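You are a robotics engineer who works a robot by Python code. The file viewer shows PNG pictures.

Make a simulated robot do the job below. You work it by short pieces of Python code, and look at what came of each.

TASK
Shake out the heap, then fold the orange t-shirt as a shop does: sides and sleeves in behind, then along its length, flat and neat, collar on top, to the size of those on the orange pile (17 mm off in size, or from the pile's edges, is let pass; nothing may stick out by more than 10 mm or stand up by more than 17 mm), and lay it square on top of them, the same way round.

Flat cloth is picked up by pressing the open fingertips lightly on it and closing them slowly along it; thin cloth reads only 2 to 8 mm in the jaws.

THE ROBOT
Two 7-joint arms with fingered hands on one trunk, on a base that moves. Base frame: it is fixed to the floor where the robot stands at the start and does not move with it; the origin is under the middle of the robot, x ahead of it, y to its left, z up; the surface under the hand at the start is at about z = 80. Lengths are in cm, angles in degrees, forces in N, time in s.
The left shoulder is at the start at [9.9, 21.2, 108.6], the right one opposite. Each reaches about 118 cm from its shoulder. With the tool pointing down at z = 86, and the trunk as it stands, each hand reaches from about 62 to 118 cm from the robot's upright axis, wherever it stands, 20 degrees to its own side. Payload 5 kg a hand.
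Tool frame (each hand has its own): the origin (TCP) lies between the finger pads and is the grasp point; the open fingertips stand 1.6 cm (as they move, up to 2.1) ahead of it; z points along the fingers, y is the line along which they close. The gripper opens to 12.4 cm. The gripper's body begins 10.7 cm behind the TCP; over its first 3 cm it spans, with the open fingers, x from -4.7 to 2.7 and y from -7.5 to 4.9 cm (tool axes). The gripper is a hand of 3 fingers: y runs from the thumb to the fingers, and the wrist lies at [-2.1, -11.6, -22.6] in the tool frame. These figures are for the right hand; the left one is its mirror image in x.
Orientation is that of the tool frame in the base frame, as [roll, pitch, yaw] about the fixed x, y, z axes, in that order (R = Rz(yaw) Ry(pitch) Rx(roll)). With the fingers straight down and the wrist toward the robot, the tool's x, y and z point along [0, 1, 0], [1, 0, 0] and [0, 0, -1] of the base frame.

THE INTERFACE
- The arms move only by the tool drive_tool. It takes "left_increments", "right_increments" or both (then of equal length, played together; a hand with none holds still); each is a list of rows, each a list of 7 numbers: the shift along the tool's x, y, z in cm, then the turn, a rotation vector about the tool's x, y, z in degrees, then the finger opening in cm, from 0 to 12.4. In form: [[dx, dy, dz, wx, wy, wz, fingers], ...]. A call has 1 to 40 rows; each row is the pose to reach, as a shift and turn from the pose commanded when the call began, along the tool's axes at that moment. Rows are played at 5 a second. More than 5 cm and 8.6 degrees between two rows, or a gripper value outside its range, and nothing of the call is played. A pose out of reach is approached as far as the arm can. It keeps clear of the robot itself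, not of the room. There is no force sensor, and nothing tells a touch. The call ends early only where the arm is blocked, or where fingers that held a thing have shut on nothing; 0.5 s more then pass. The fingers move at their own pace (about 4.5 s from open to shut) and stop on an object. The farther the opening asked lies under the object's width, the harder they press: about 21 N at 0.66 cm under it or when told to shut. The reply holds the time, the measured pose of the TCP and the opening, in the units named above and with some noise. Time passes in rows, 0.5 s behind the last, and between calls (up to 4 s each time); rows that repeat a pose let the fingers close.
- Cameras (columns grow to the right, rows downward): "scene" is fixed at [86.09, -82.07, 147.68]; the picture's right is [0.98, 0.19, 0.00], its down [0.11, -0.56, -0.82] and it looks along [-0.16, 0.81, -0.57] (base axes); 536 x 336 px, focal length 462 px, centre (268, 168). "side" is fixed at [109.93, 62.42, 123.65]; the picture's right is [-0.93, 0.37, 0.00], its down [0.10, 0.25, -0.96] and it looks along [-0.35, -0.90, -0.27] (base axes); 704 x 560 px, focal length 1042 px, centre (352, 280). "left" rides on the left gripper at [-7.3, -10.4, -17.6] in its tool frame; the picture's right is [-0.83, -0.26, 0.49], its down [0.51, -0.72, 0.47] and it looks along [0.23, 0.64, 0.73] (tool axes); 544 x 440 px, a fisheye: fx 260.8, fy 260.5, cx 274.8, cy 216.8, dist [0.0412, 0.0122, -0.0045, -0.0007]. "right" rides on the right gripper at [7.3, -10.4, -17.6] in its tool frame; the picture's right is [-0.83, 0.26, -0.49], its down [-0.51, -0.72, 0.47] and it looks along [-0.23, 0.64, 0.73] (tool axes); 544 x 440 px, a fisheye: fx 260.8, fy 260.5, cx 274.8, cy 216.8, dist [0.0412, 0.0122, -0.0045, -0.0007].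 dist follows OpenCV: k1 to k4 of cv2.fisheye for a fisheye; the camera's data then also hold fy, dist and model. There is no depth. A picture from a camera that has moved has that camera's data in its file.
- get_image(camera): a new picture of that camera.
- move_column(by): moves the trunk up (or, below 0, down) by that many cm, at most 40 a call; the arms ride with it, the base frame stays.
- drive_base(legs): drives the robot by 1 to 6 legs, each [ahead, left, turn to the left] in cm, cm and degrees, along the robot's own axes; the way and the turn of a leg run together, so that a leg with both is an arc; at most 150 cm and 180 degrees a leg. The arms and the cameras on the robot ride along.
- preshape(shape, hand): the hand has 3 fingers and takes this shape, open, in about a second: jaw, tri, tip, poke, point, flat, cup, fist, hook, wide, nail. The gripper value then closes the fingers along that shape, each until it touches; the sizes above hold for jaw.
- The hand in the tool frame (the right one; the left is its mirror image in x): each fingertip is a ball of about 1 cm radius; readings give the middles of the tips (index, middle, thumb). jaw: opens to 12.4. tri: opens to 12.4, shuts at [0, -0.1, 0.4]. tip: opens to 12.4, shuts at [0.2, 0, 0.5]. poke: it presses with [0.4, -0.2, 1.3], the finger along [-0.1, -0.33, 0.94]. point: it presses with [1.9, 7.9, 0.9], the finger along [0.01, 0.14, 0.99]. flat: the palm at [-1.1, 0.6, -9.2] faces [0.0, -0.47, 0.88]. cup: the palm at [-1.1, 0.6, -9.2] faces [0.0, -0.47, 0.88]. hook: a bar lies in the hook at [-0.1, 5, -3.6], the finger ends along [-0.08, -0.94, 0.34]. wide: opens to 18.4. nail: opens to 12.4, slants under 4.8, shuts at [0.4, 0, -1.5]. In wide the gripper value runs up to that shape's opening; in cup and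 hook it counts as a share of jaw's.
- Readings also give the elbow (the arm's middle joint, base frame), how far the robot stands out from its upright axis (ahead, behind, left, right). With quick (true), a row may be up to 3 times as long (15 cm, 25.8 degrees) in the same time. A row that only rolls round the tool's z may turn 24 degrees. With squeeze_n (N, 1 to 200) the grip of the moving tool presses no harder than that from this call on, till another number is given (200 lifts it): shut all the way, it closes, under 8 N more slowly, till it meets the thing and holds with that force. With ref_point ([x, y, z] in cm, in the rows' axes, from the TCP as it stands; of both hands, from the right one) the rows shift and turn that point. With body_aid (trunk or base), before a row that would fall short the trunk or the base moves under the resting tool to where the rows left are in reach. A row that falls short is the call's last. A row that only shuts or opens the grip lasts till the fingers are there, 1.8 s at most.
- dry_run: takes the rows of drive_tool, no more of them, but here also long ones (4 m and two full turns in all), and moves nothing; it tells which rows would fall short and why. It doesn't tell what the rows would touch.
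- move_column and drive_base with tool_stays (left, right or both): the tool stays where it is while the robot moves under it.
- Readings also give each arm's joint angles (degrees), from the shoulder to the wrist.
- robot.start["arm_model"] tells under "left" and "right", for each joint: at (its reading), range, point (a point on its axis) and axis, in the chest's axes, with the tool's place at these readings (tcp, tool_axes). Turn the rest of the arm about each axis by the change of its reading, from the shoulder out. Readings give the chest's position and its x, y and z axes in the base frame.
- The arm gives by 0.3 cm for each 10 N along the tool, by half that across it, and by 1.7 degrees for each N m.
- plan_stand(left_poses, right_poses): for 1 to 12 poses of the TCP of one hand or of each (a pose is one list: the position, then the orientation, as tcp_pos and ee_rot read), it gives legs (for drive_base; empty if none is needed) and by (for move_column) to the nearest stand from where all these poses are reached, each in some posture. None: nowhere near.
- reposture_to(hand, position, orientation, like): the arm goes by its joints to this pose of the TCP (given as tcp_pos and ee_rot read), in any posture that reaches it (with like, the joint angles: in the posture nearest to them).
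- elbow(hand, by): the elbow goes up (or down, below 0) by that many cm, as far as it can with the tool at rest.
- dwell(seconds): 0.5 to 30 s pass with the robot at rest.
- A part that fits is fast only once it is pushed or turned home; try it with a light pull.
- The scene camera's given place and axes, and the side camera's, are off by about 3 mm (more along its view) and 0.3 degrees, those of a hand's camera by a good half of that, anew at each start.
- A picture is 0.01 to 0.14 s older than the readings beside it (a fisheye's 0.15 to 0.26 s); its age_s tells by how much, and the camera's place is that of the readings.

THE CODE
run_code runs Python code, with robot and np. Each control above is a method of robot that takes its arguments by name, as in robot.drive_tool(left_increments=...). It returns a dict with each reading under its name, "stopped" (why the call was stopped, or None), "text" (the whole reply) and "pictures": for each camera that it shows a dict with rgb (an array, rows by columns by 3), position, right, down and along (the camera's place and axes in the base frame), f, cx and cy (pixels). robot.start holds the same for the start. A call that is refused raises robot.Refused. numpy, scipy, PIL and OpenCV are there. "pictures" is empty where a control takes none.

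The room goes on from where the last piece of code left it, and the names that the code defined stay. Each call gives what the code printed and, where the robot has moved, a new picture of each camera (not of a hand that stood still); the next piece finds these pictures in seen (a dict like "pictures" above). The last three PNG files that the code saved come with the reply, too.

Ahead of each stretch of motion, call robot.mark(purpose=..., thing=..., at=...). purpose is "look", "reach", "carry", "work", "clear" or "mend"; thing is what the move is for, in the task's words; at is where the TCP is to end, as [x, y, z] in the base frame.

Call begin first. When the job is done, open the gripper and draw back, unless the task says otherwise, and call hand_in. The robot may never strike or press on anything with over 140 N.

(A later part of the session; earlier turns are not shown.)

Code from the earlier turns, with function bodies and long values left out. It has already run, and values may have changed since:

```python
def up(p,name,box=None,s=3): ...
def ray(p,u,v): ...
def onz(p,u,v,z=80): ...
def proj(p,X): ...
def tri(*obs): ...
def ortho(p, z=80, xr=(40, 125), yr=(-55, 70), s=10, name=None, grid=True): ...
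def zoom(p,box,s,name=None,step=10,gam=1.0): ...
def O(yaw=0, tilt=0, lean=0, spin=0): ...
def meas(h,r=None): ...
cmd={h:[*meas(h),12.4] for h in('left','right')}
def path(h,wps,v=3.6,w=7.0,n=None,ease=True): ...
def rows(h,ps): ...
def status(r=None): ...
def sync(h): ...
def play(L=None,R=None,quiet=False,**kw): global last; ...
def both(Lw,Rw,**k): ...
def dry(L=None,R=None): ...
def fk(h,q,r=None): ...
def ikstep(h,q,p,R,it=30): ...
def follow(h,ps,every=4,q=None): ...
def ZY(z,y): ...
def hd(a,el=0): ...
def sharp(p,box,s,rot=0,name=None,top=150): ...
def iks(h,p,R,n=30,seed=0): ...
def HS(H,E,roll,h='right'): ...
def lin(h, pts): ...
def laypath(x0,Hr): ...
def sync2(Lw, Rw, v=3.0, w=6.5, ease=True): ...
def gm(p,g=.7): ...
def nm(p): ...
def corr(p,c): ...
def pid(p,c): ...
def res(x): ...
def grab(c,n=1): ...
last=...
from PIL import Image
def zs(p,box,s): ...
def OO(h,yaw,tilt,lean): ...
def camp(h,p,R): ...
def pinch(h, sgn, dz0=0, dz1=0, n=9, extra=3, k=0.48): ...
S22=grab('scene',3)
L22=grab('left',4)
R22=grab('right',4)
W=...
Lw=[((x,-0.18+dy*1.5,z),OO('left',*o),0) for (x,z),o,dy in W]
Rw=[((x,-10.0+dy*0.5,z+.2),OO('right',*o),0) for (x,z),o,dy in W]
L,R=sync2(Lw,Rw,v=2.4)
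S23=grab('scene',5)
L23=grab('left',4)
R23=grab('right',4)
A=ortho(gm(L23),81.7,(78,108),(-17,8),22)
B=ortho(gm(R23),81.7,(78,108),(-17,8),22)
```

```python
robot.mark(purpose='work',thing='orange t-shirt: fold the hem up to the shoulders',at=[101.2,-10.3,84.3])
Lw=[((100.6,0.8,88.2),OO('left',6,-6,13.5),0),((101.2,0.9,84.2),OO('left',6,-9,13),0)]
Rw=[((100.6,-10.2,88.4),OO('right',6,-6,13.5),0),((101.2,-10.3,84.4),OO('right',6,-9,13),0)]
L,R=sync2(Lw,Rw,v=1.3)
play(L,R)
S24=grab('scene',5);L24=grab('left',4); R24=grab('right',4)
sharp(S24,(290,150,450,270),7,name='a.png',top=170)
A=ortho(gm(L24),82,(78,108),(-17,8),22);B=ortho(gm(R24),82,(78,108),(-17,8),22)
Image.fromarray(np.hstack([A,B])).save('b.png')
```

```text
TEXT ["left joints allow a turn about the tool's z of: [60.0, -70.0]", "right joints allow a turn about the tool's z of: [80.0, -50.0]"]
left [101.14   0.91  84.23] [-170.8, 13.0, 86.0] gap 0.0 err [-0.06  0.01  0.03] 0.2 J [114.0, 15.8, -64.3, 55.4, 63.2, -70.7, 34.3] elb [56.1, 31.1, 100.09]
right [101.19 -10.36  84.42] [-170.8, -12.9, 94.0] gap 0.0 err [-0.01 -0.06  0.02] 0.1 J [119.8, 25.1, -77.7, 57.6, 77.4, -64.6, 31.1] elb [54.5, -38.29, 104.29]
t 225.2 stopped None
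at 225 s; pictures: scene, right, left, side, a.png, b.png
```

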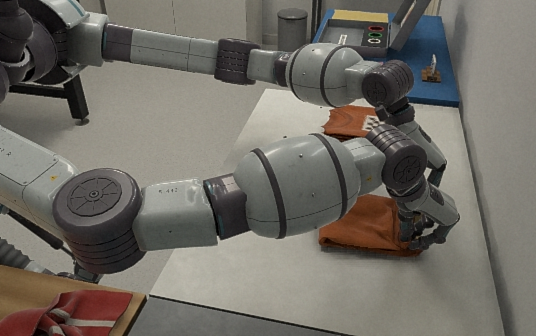

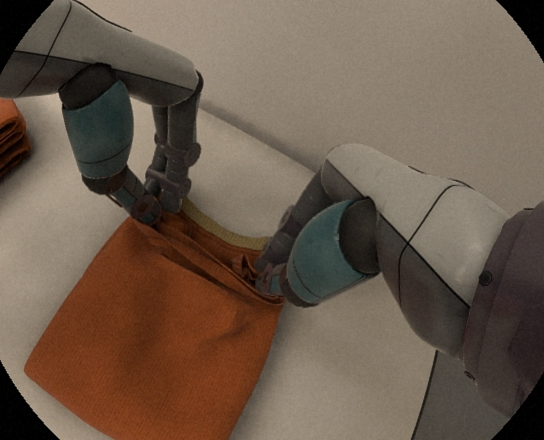

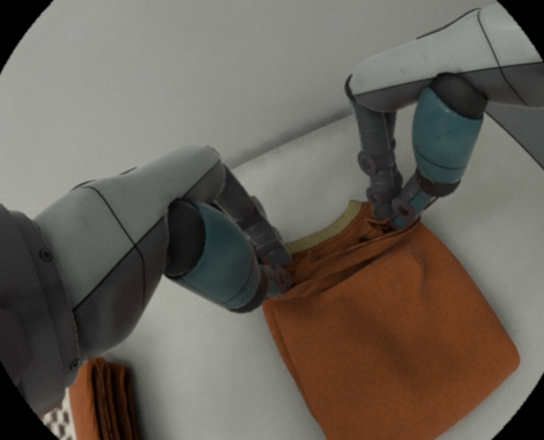

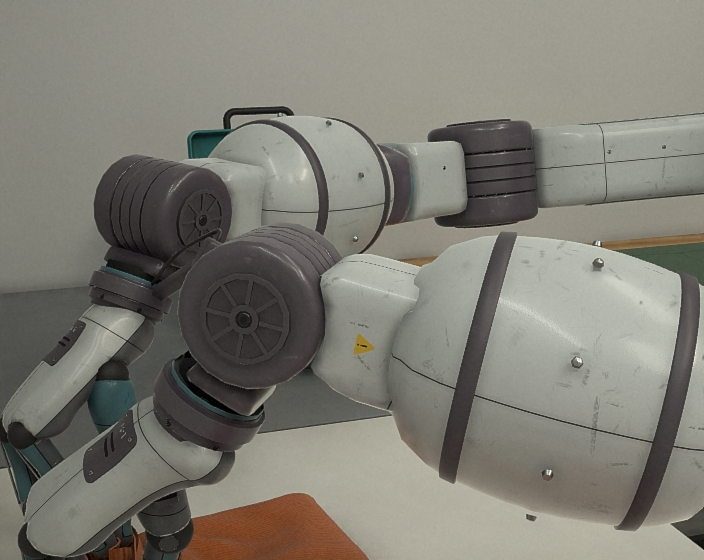

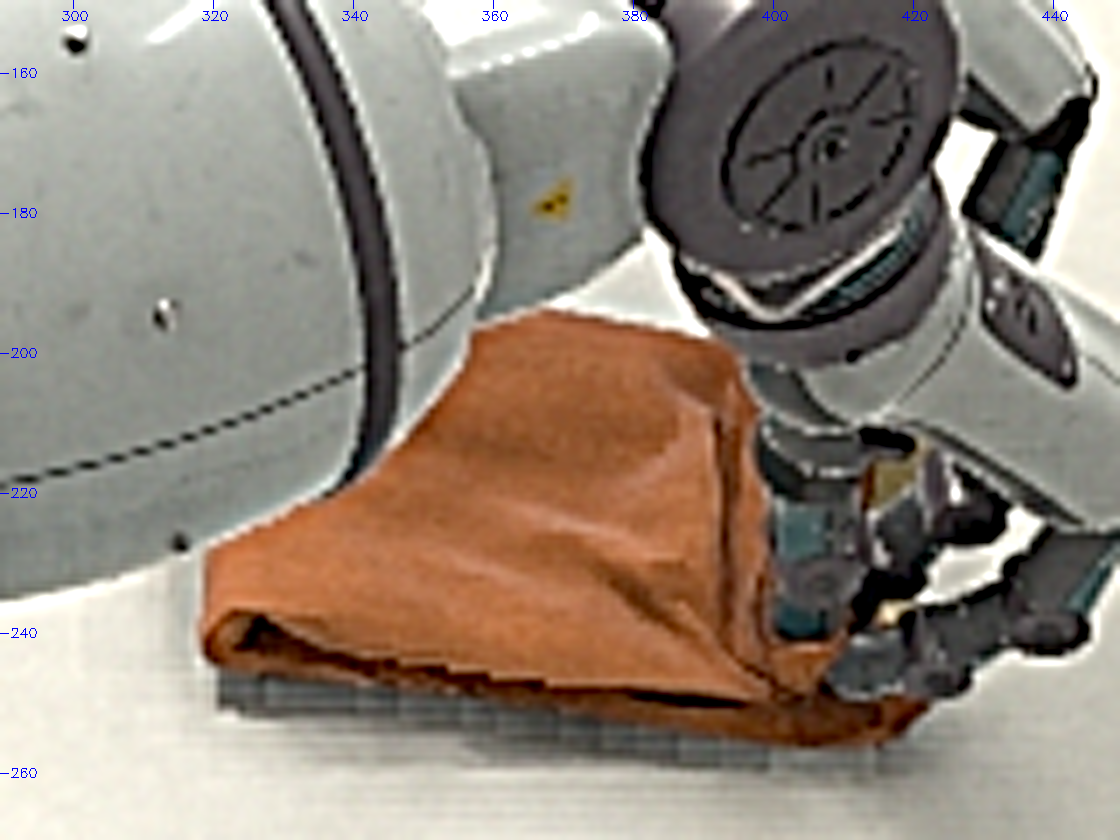

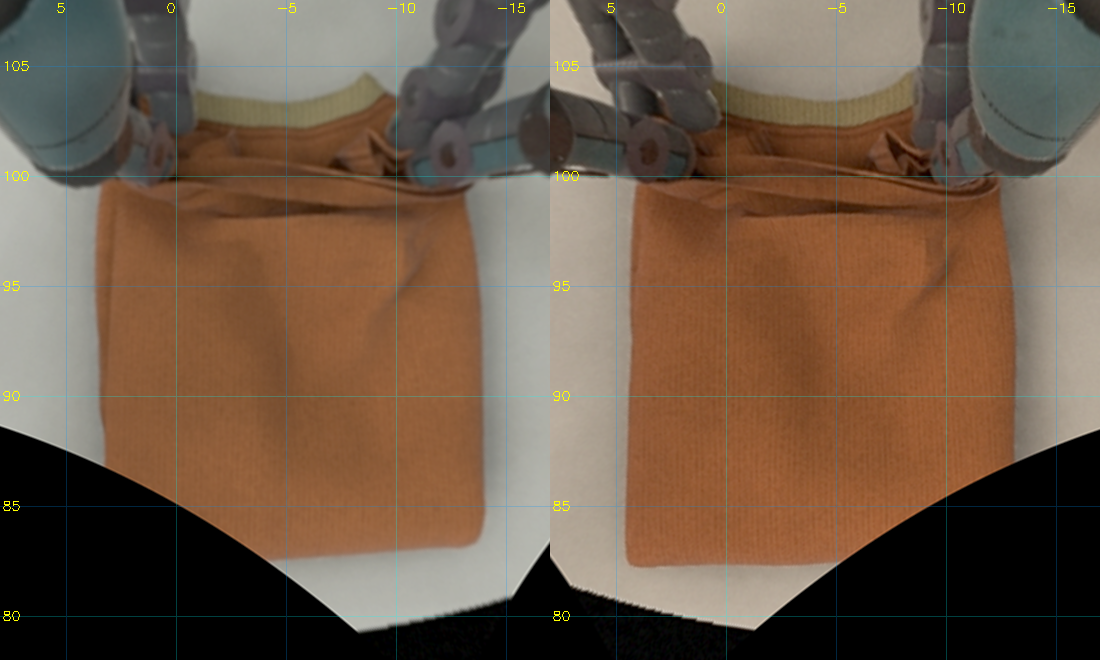

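```python
D24=grab('side',4)
A=ortho(gm(S24),82,(78,108),(-17,8),22);B=ortho(gm(D24),83,(78,108),(-17,8),22)
Image.fromarray(np.hstack([A,B])).save('c.png')
sharp(R24,(110,180,310,380),5,name='a.png',top=150)
sharp(L24,(240,180,440,380),5,name='b.png',top=150)
print(tri((S24,320.5,238.5),(D24,303,494),(L24,518,357)))
```

```text
(array([ 84.03, -13.37,  82.94]), [0.38, 0.25, 0.22])
at 225 s; pictures: c.png, a.png, b.png
```

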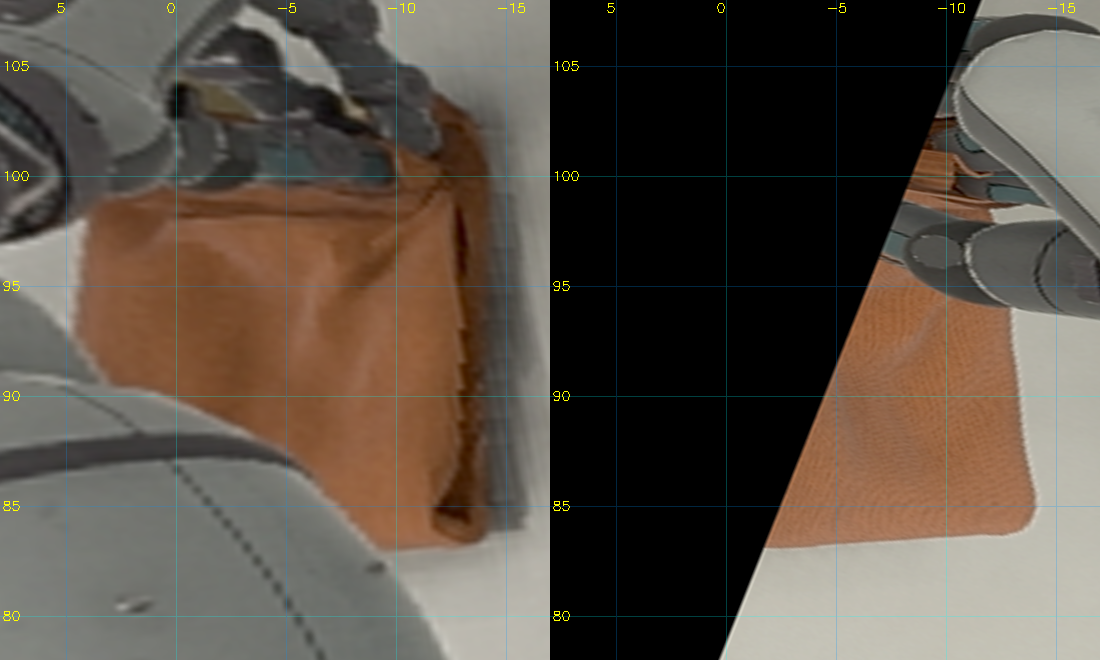

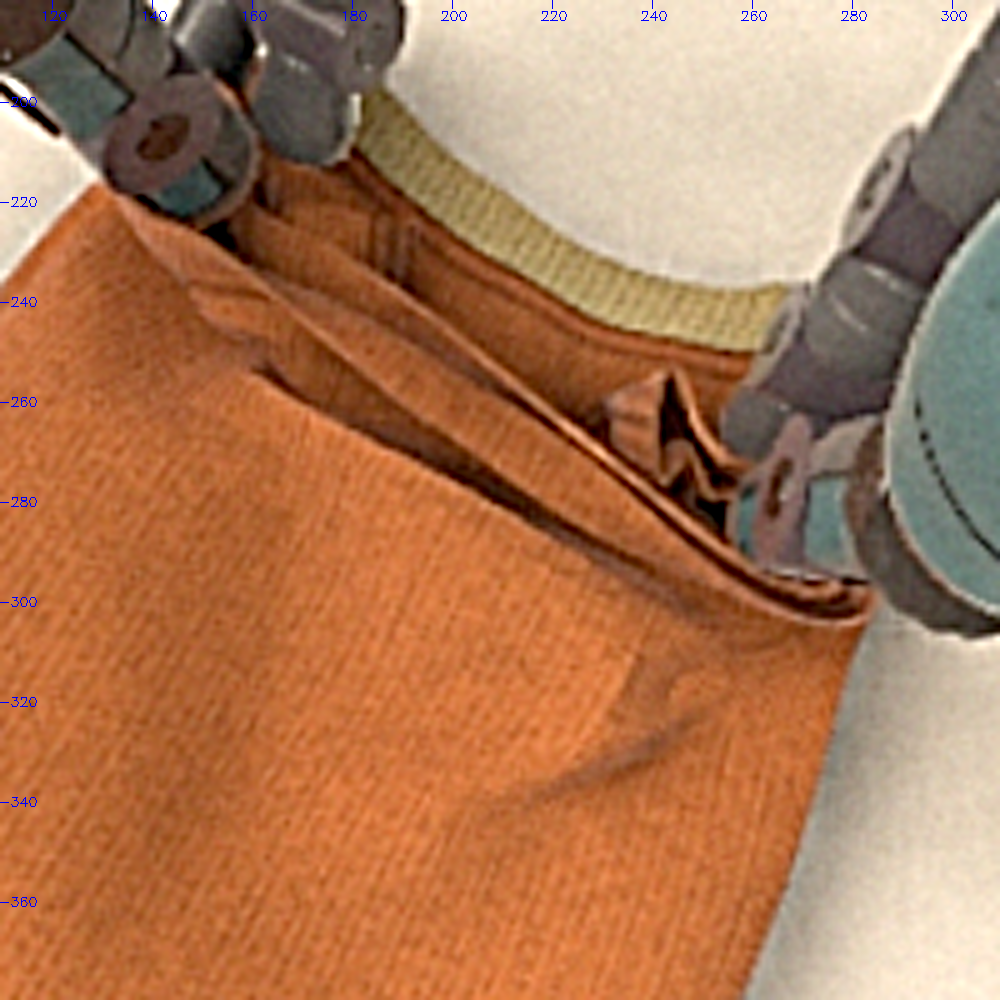

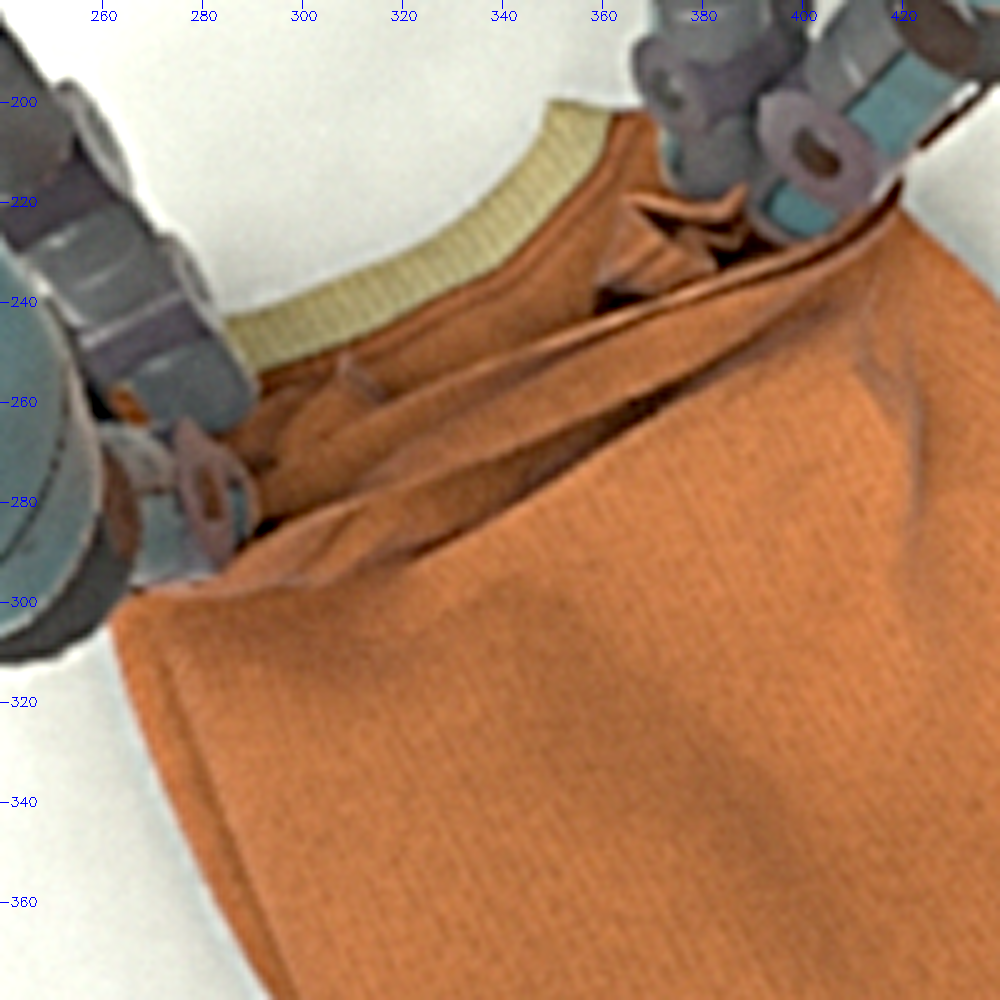

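```python
def tips(h,p,R,g):
    s=1 if h=='right' else -1
    T=np.array([[s*.87,g/2+.95,.47],[-s*1.65,g/2+1.0,.47],[0,-(g/2+1.1),.37]])
    return np.array(p)+R.apply(T)
def bythumb(h,th,R,g):
    return (np.array(th,float)-tips(h,[0,0,0],R,g)[2],R,g)
for h in cmd: print(h,tips(h,*cmd[h]).round(2))
robot.mark(purpose='work',thing='orange t-shirt: lay the hem on the shoulders and let go',at=[103.8,-10.3,87])
tl=tips('left',*cmd['left'])[2];tr=tips('right',*cmd['right'])[2]
Rl=cmd['left'][1];Rr=cmd['right'][1]
L=lin('left',[(*bythumb('left',tl+[1.0,.1,-.2],Rl,0),3),(*bythumb('left',tl+[1.3,.1,-.2],Rl,2.5),5),(*bythumb('left',tl+[1.9,.1,1.0],Rl,4.2),3),(*bythumb('left',tl+[1.6,.1,3.0],Rl,5.3),3)])
R=lin('right',[(*bythumb('right',tr+[.1,0,-.2],Rr,0),3),(*bythumb('right',tr+[.5,0,-.2],Rr,2.5),5),(*bythumb('right',tr+[1.5,0,1.0],Rr,4.2),3),(*bythumb('right',tr+[1.4,0,3.0],Rr,5.3),3)])
r=dry(L,R)
if 'every row is in reach' in r['text']: play(L,R)
S25=grab('scene',5);L25=grab('left',4); R25=grab('right',4)
sharp(S25,(300,160,460,280),7,name='a.png',top=170)
A=ortho(gm(L25),82,(78,108),(-17,8),22);B=ortho(gm(R25),82,(78,108),(-17,8),22)
Image.fromarray(np.hstack([A,B])).save('b.png')
```

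```text
left [[101.99  -0.14  83.79]
 [102.21   2.3   83.22]
 [100.05   0.94  84.02]]
right [[101.99  -9.26  83.99]
 [102.21 -11.7   83.42]
 [100.05 -10.34  84.22]]
every row is in reach
left fingertips at the last pose, as now bent (base frame): [[106.3, -0.2, 86.3], [106.1, 2.0, 86.0], [104.6, 0.7, 86.6]]
right fingertips at the last pose, as now bent (base frame): [[105.3, -9.2, 86.6], [105.6, -11.3, 86.0], [104.2, -10.2, 86.7]]
TEXT ["left joints allow a turn about the tool's z of: [30.0, -40.0]", "right joints allow a turn about the tool's z of: [60.0, -30.0]"]
left [105.38   0.76  86.81] [-170.7, 12.7, 86.0] gap 4.85 err [-0.02  0.03  0.02] 0.2 J [118.7, 8.6, -63.7, 38.8, 65.7, -69.3, 25.5] elb [57.5, 25.19, 104.09]
right [105.2  -10.01  86.92] [-170.6, -12.9, 94.0] gap 4.77 err [-0.    0.02 -0.07] 0.2 J [121.8, 18.1, -75.2, 43.2, 79.1, -65.9, 22.8] elb [56.39, -32.72, 106.11]
t 228.5 stopped None
at 228 s; pictures: scene, right, left, side, a.png, b.png
```

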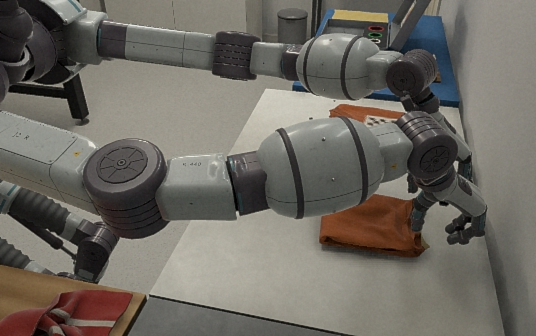

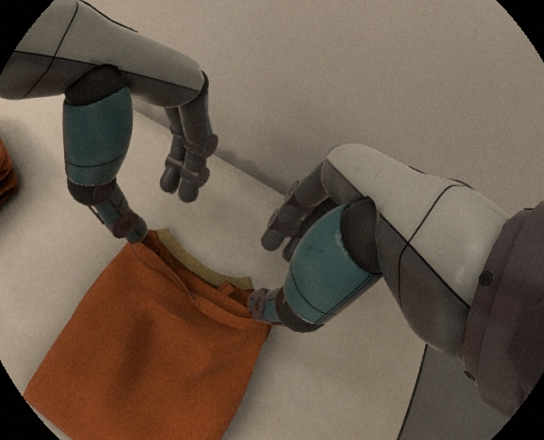

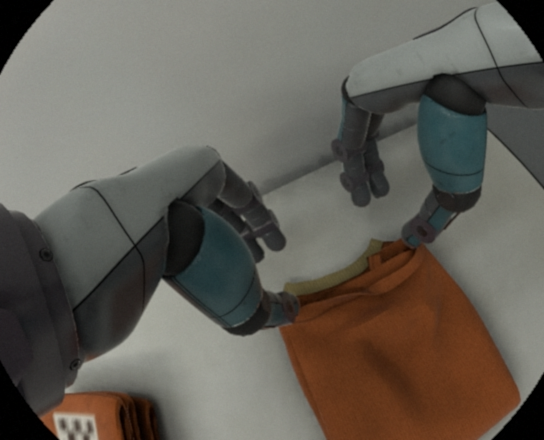

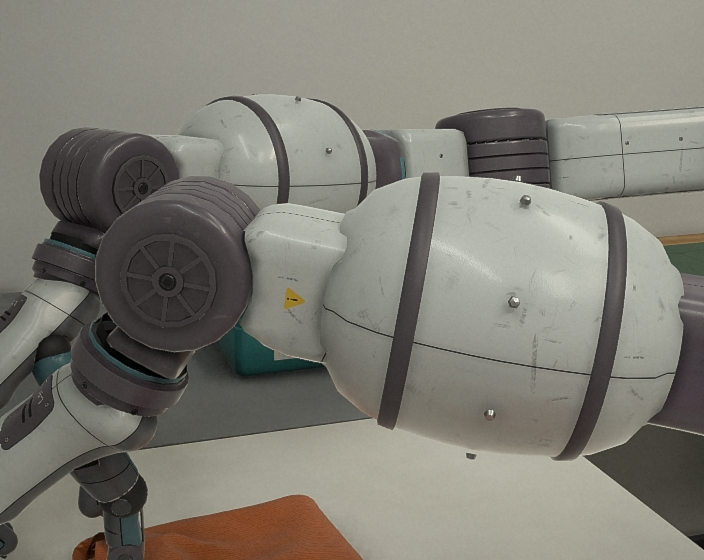

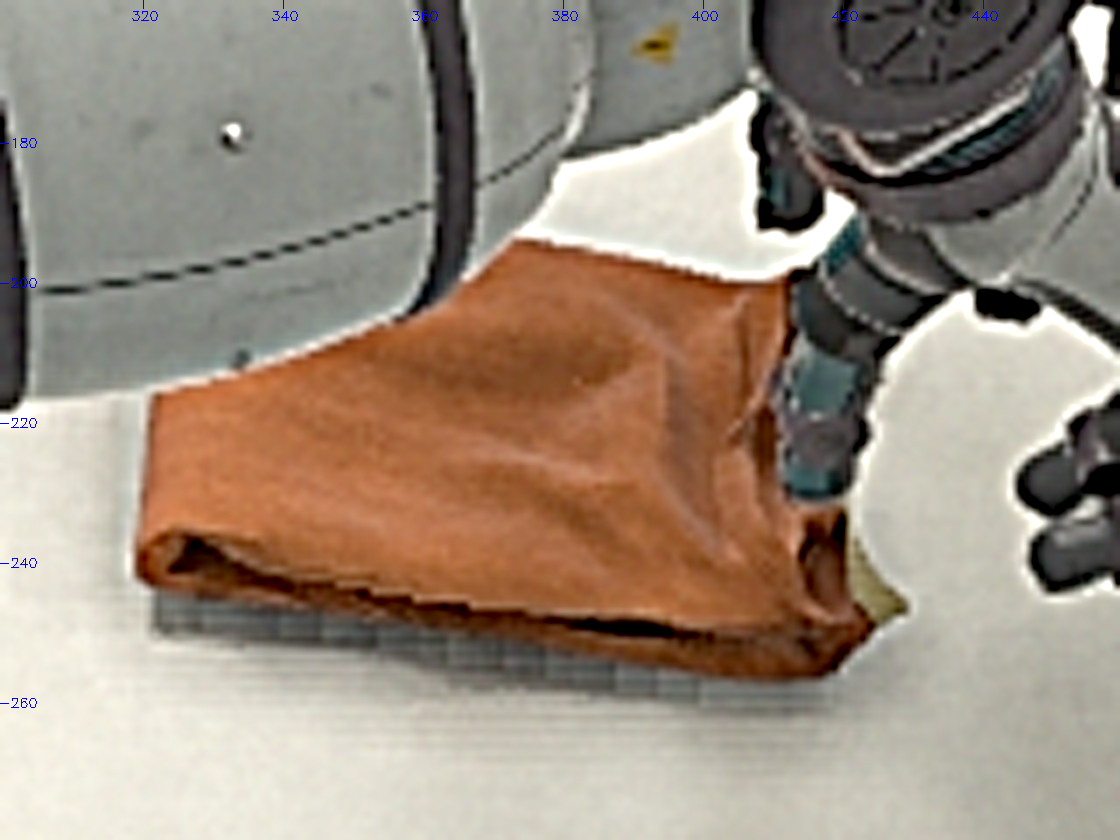

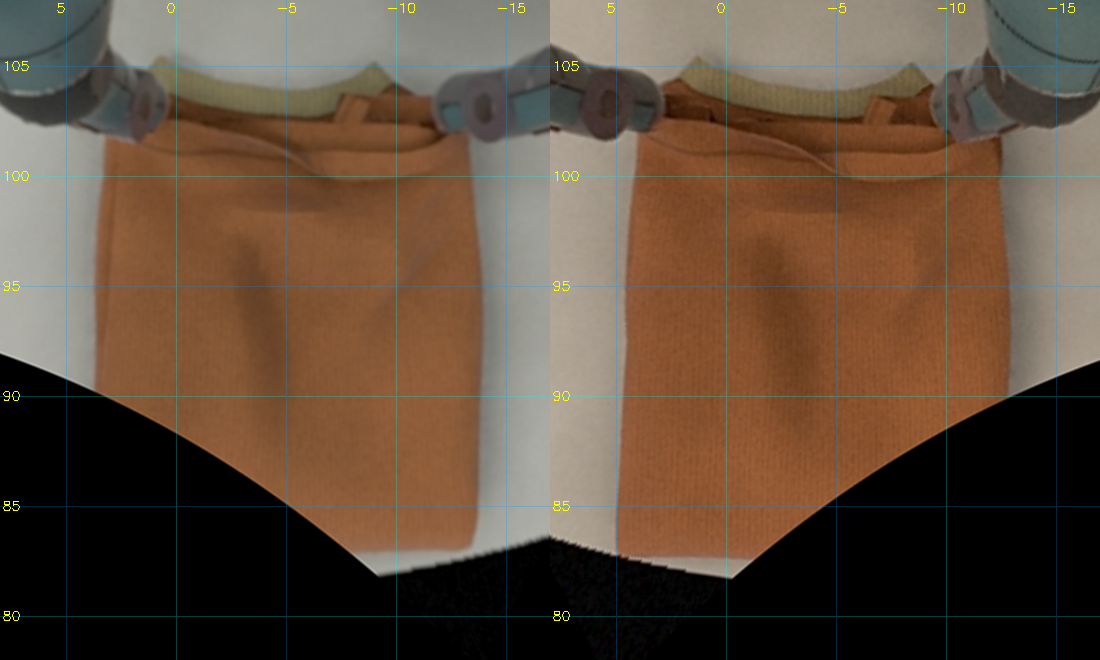

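```python
sharp(R25,(110,195,290,375),6,name='a.png',top=150)
sharp(L25,(260,195,440,375),6,name='b.png',top=150)
sharp(S25,(385,205,445,265),16,name='c.png',top=170)
```

```text
at 228 s; pictures: a.png, b.png, c.png
```

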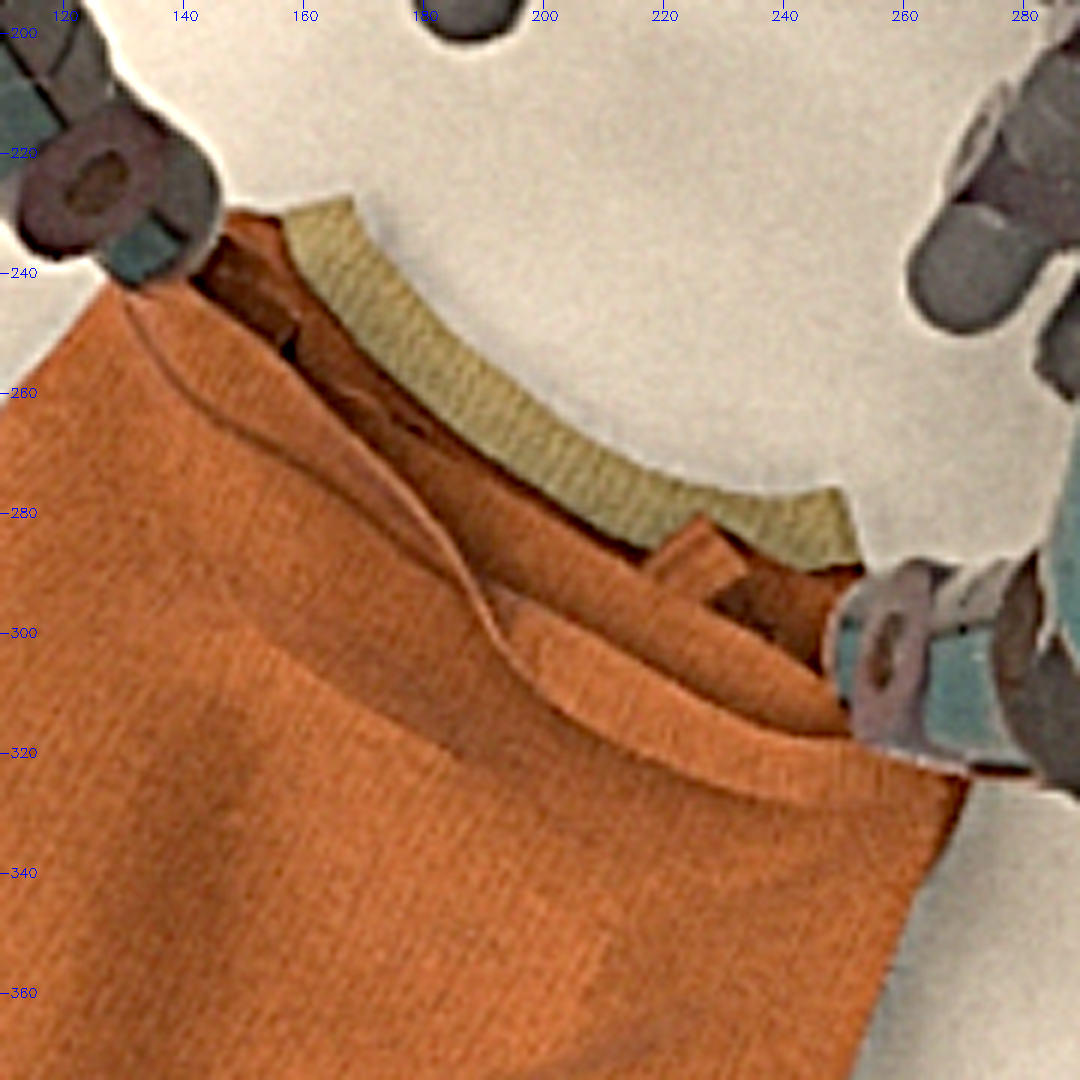

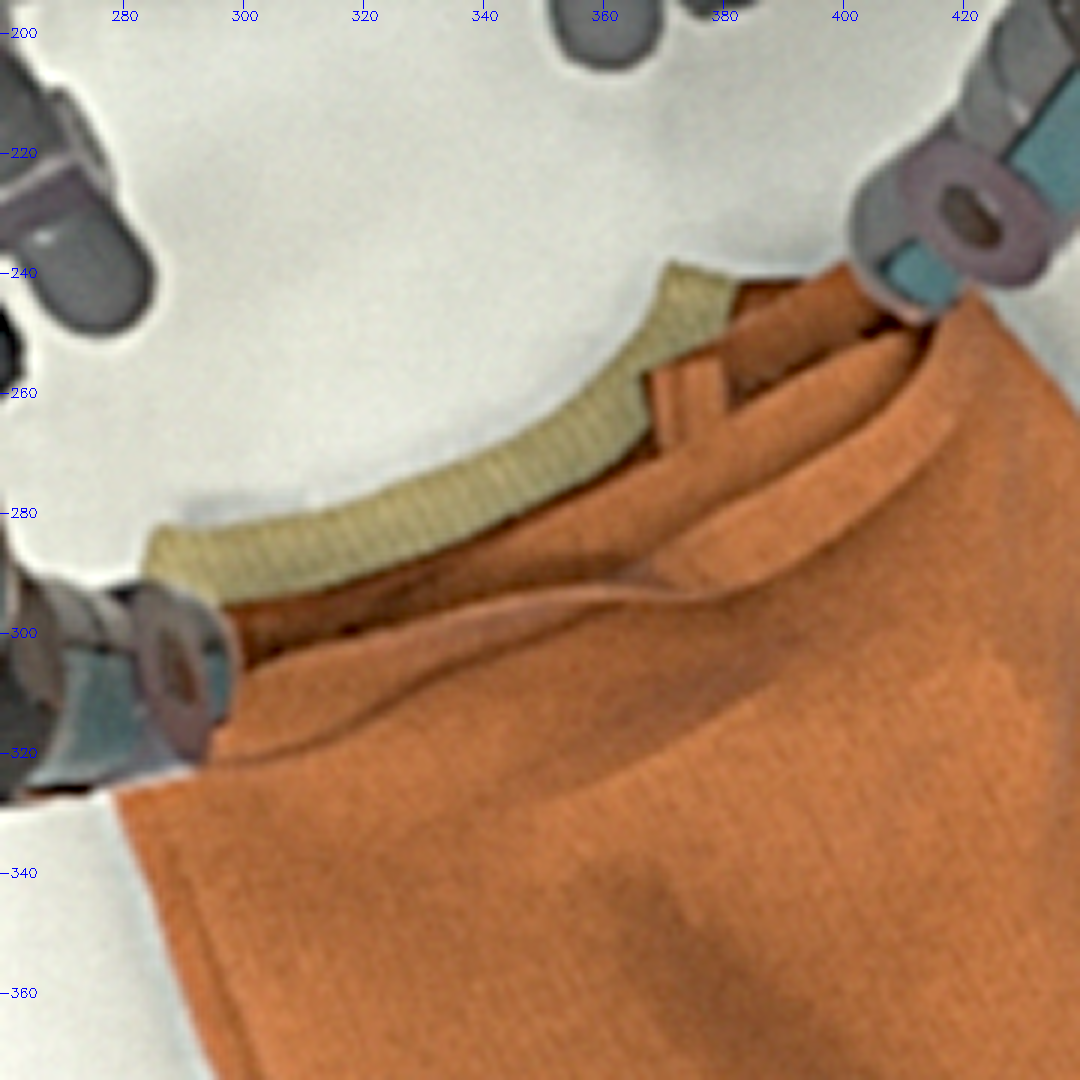

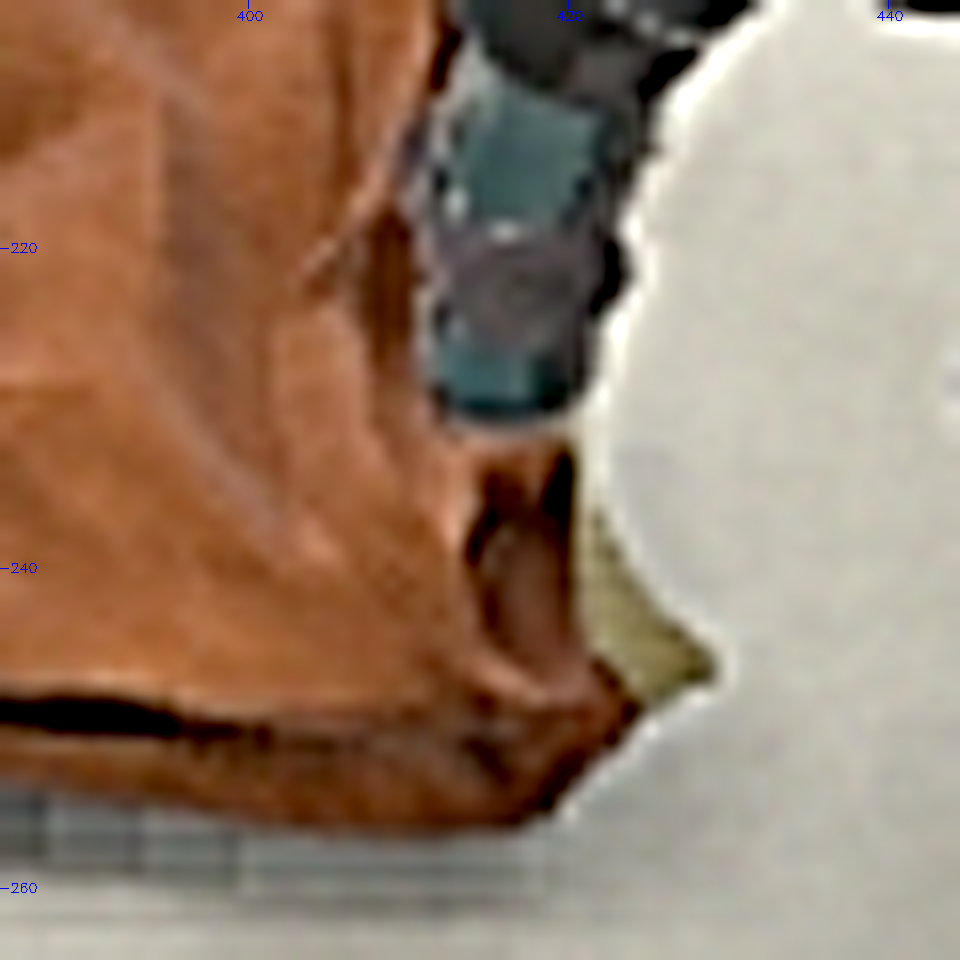

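```python
from scipy.optimize import brentq
def tiltfor(h,yaw,lean,g,dz):
    f=lambda t:(lambda T:T[2,2]-T[1,2]-dz)(tips(h,[0,0,0],OO(h,yaw,t,lean),g))
    return brentq(f,-50,50)
YW,LN=11,9.5
t0=tiltfor('right',YW,LN,5.6,1.1);print(t0)
def wp(h,th,tilt,g): return bythumb(h,th,OO(h,YW,tilt,LN),g)
Lw=[wp('left',(98.2,1.3,86.4),-5,6.2),wp('left',(96.6,1.4,84.4),-3,6.4),wp('left',(99.3,1.5,83.5),t0+1,5.7),wp('left',(99.5,1.5,82.6),t0,5.6)]
Rw=[wp('right',(98.2,-10.0,86.6),-5,6.2),wp('right',(96.6,-9.8,84.6),-3,6.4),wp('right',(99.3,-10.3,83.8),t0+1,5.7),wp('right',(99.5,-10.4,82.95),t0,5.6)]
L,R=sync2(Lw,Rw,v=1.2)
print([round(float(np.linalg.norm(camp('left',*l[:2])-camp('right',*r[:2]))),1) for l,r in zip(L,R)])
print(tips('left',*L[-1]).round(2),tips('right',*R[-1]).round(2))
r=dry(L,R)
if 'every row is in reach' in r['text']:
    robot.mark(purpose='reach',thing='collar end of the folded orange t-shirt',at=list(R[-1][0]))
    play(L,R)
S26=grab('scene',4);L26=grab('left',4); R26=grab('right',4)
sharp(R26,(100,150,320,370),5,name='a.png',top=170)
sharp(L26,(230,150,450,370),5,name='b.png',top=170)
sharp(S26,(375,195,465,275),11,name='c.png',top=170)
```

```text
-5.4454672859619535
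[5.9, 5.5, 5.0, 4.7, 4.7, 4.8, 5.1, 5.4, 5.4, 5.4]
[[106.81  -0.81  81.92]
 [107.3    1.63  81.5 ]
 [ 99.5    1.5   82.6 ]] [[106.81  -8.09  82.27]
 [107.3  -10.53  81.85]
 [ 99.5  -10.4   82.95]]
every row is in reach
left fingertips at the last pose, as now bent (base frame): [[106.5, -0.8, 81.9], [107.0, 1.6, 81.5], [99.8, 1.5, 82.6]]
right fingertips at the last pose, as now bent (base frame): [[106.5, -8.1, 82.3], [107.0, -10.5, 81.8], [99.9, -10.3, 83.0]]
TEXT ["left joints allow a turn about the tool's z of: [40.0, -70.0]", "right joints allow a turn about the tool's z of: [70.0, -40.0]"]
left [103.33   0.81  82.58] [-174.6, 9.5, 79.8] gap 5.57 err [-0.03 -0.   -0.01] 0.2 J [114.4, 13.8, -65.9, 50.8, 62.9, -65.9, 26.0] elb [56.5, 29.4, 100.2]
right [103.38  -9.71  82.94] [-174.4, -9.6, 100.1] gap 5.64 err [ 0.02  0.   -0.  ] 0.2 J [119.0, 22.4, -77.2, 53.3, 75.8, -61.4, 23.1] elb [55.21, -36.09, 103.52]
t 231.0 stopped None
at 231 s; pictures: scene, right, left, side, a.png, b.png, c.png
```

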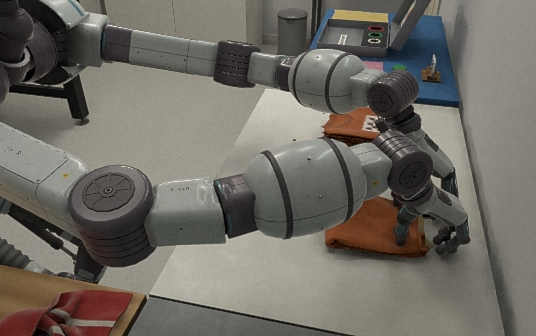

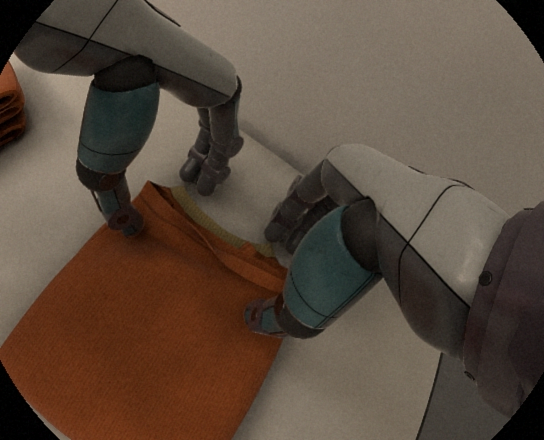

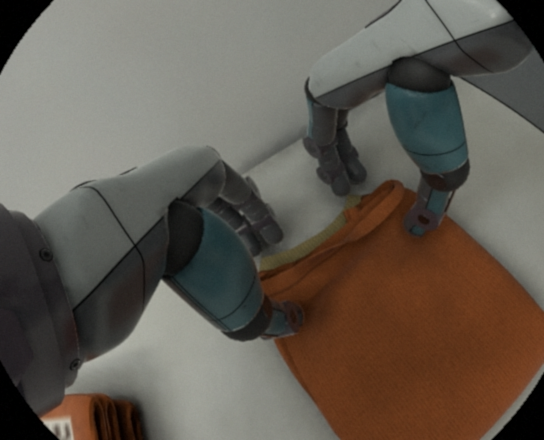

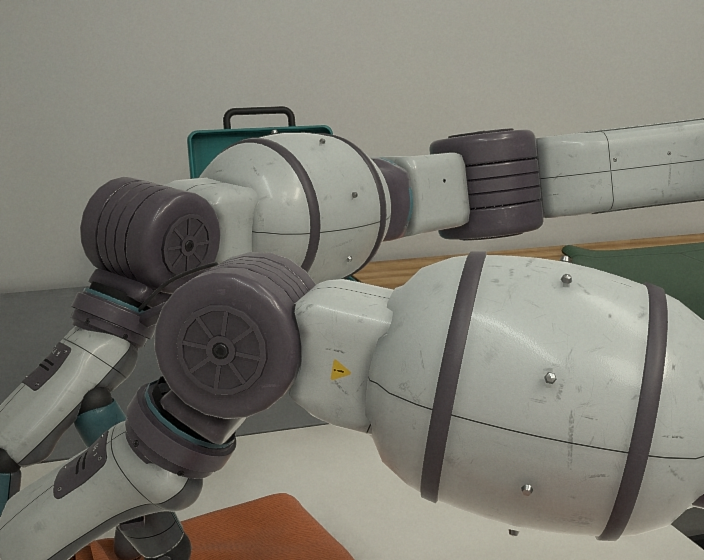

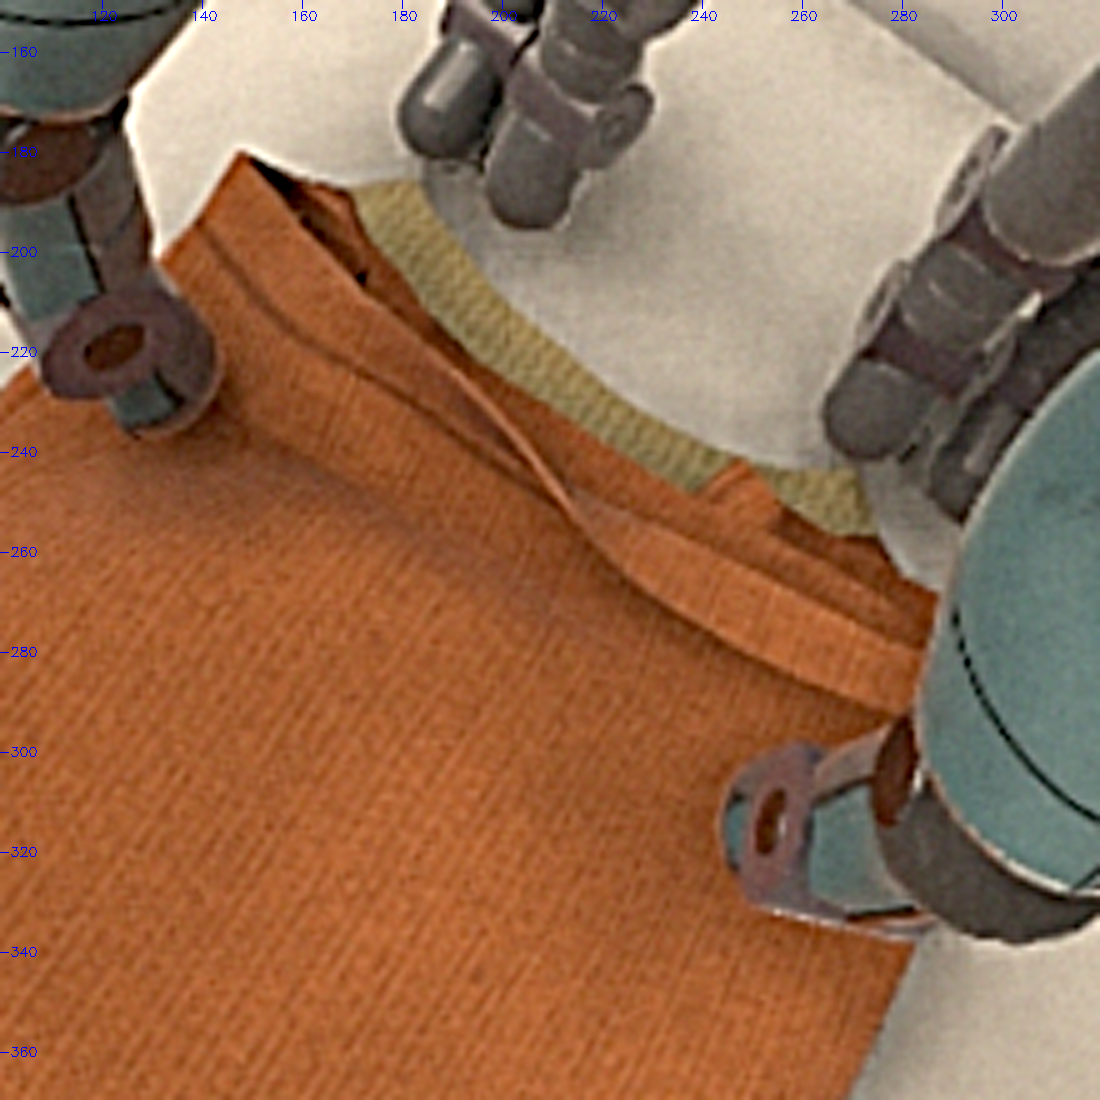

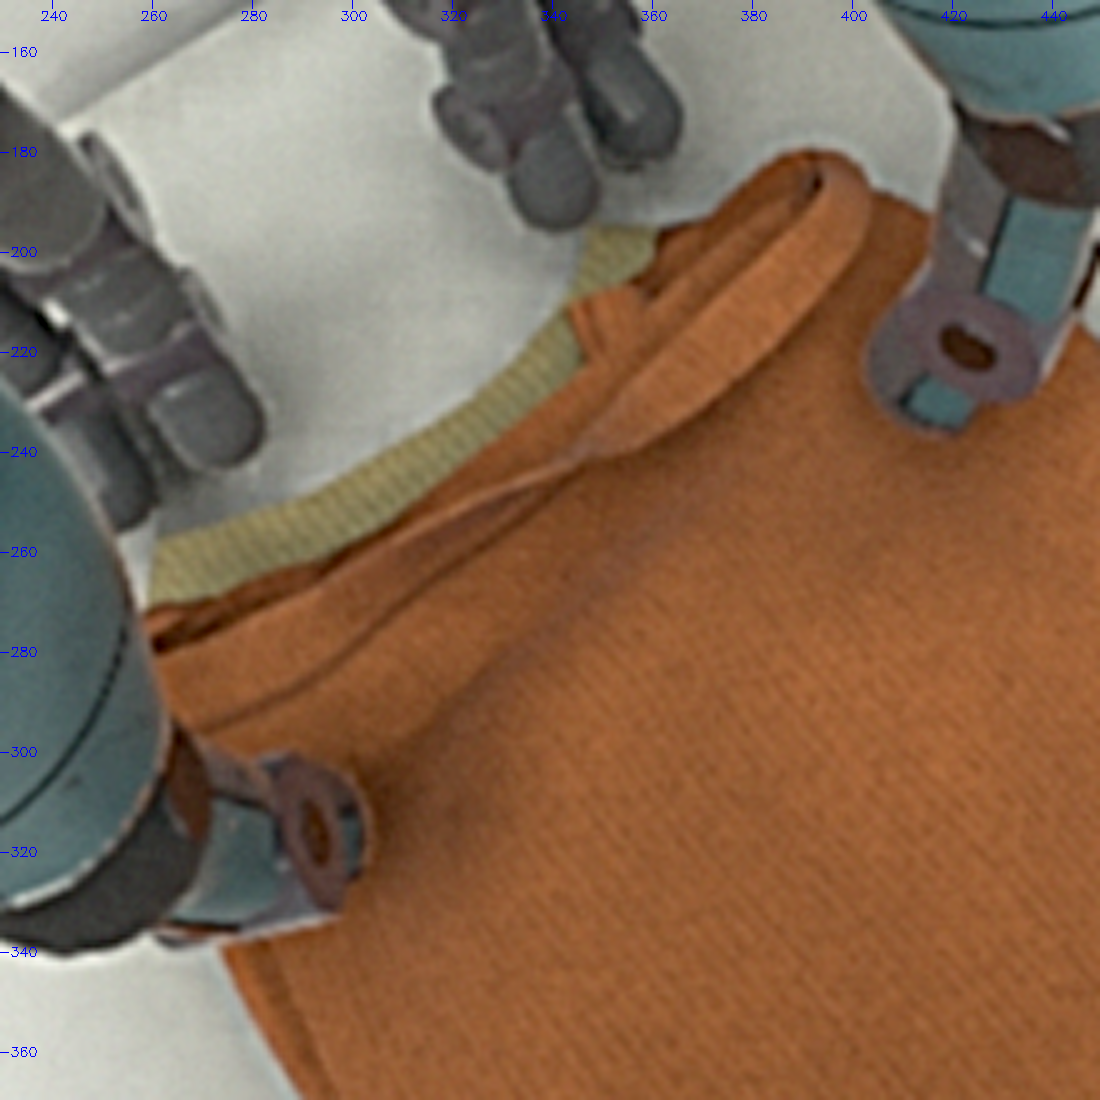

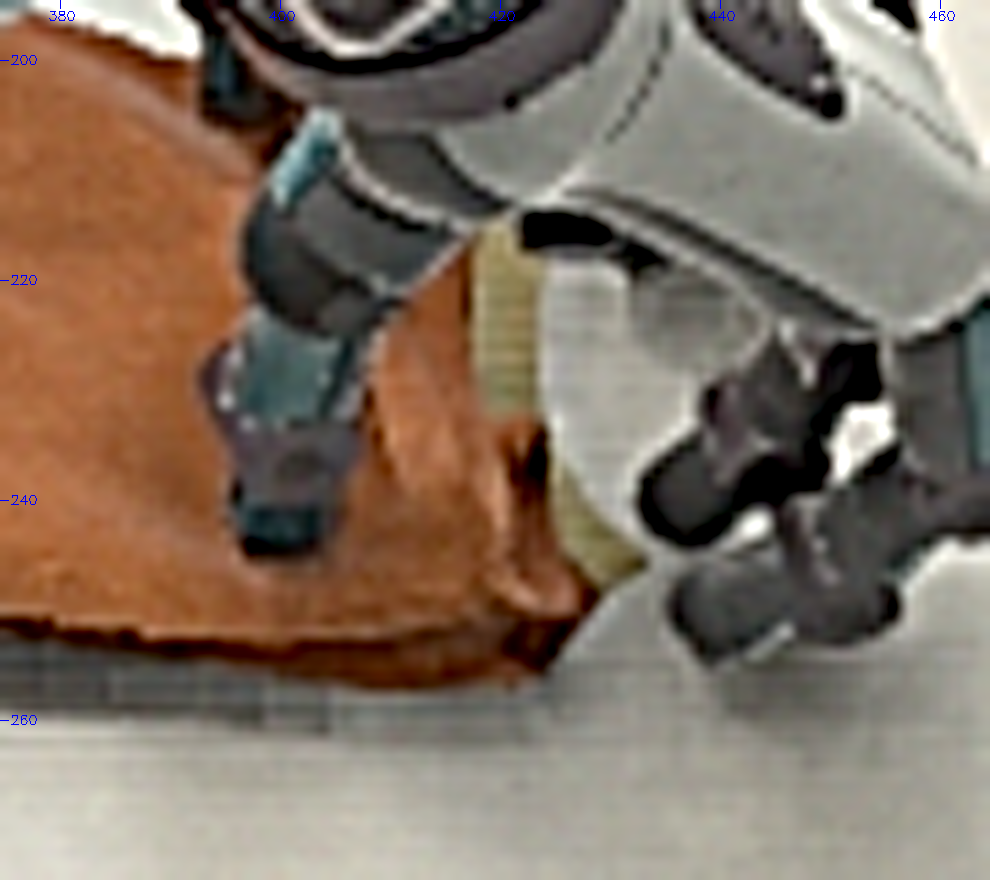

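```python
A=ortho(gm(L26),82,(80,110),(-17,8),22);B=ortho(gm(R26),82,(80,110),(-17,8),22)
Image.fromarray(np.hstack([A,B])).save('b.png')
ortho(gm(S26),82,(80,110),(-17,8),22,'a.png')
a=zs(R26,(100,150),5);b=zs(L26,(230,150),5)
print(tri(a(742,462),b(570,310)))
print(last['text'])
```

```text
(array([103.38,  -6.53,  84.21]), [0.07, 0.07])
time: 231.0
left_tcp_pos: [103.33, 0.81, 82.58]
left_ee_rot: [-174.6, 9.5, 79.8]
left_finger_gap: 5.57
left_shape: jaw
left_fingertips: [[-0.92, 3.84, 0.5], [1.59, 3.83, 0.54], [-0.01, -3.88, 0.37]]
left_joint angles: [114.4, 13.8, -65.9, 50.8, 62.9, -65.9, 26.0]
left_elbow: [56.5, 29.4, 100.2]
right_tcp_pos: [103.38, -9.71, 82.94]
right_ee_rot: [-174.4, -9.6, 100.1]
right_finger_gap: 5.64
right_shape: jaw
right_fingertips: [[0.98, 3.85, 0.56], [-1.61, 3.82, 0.46], [-0.01, -3.91, 0.36]]
right_joint angles: [119.0, 22.4, -77.2, 53.3, 75.8, -61.4, 23.1]
right_elbow: [55.21, -36.09, 103.52]
left joints allow a turn about the tool's z of: [40.0, -70.0]
right joints allow a turn about the tool's z of: [70.0, -40.0]
trunk travel left (down, up): [-27.4, 28.9]
robot x, y, heading: [-0.09, -0.09, -0.1]
stands out: [112.0, 30.0, 39.0, 45.0]
chest position: [8.3, 0.03, 109.67]
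chest axes: [[0.8067, 0.0001, -0.591], [-0.0001, 1.0, 0.0], [0.591, 0.0001, 0.8067]]
at 231 s; pictures: b.png, a.png
```

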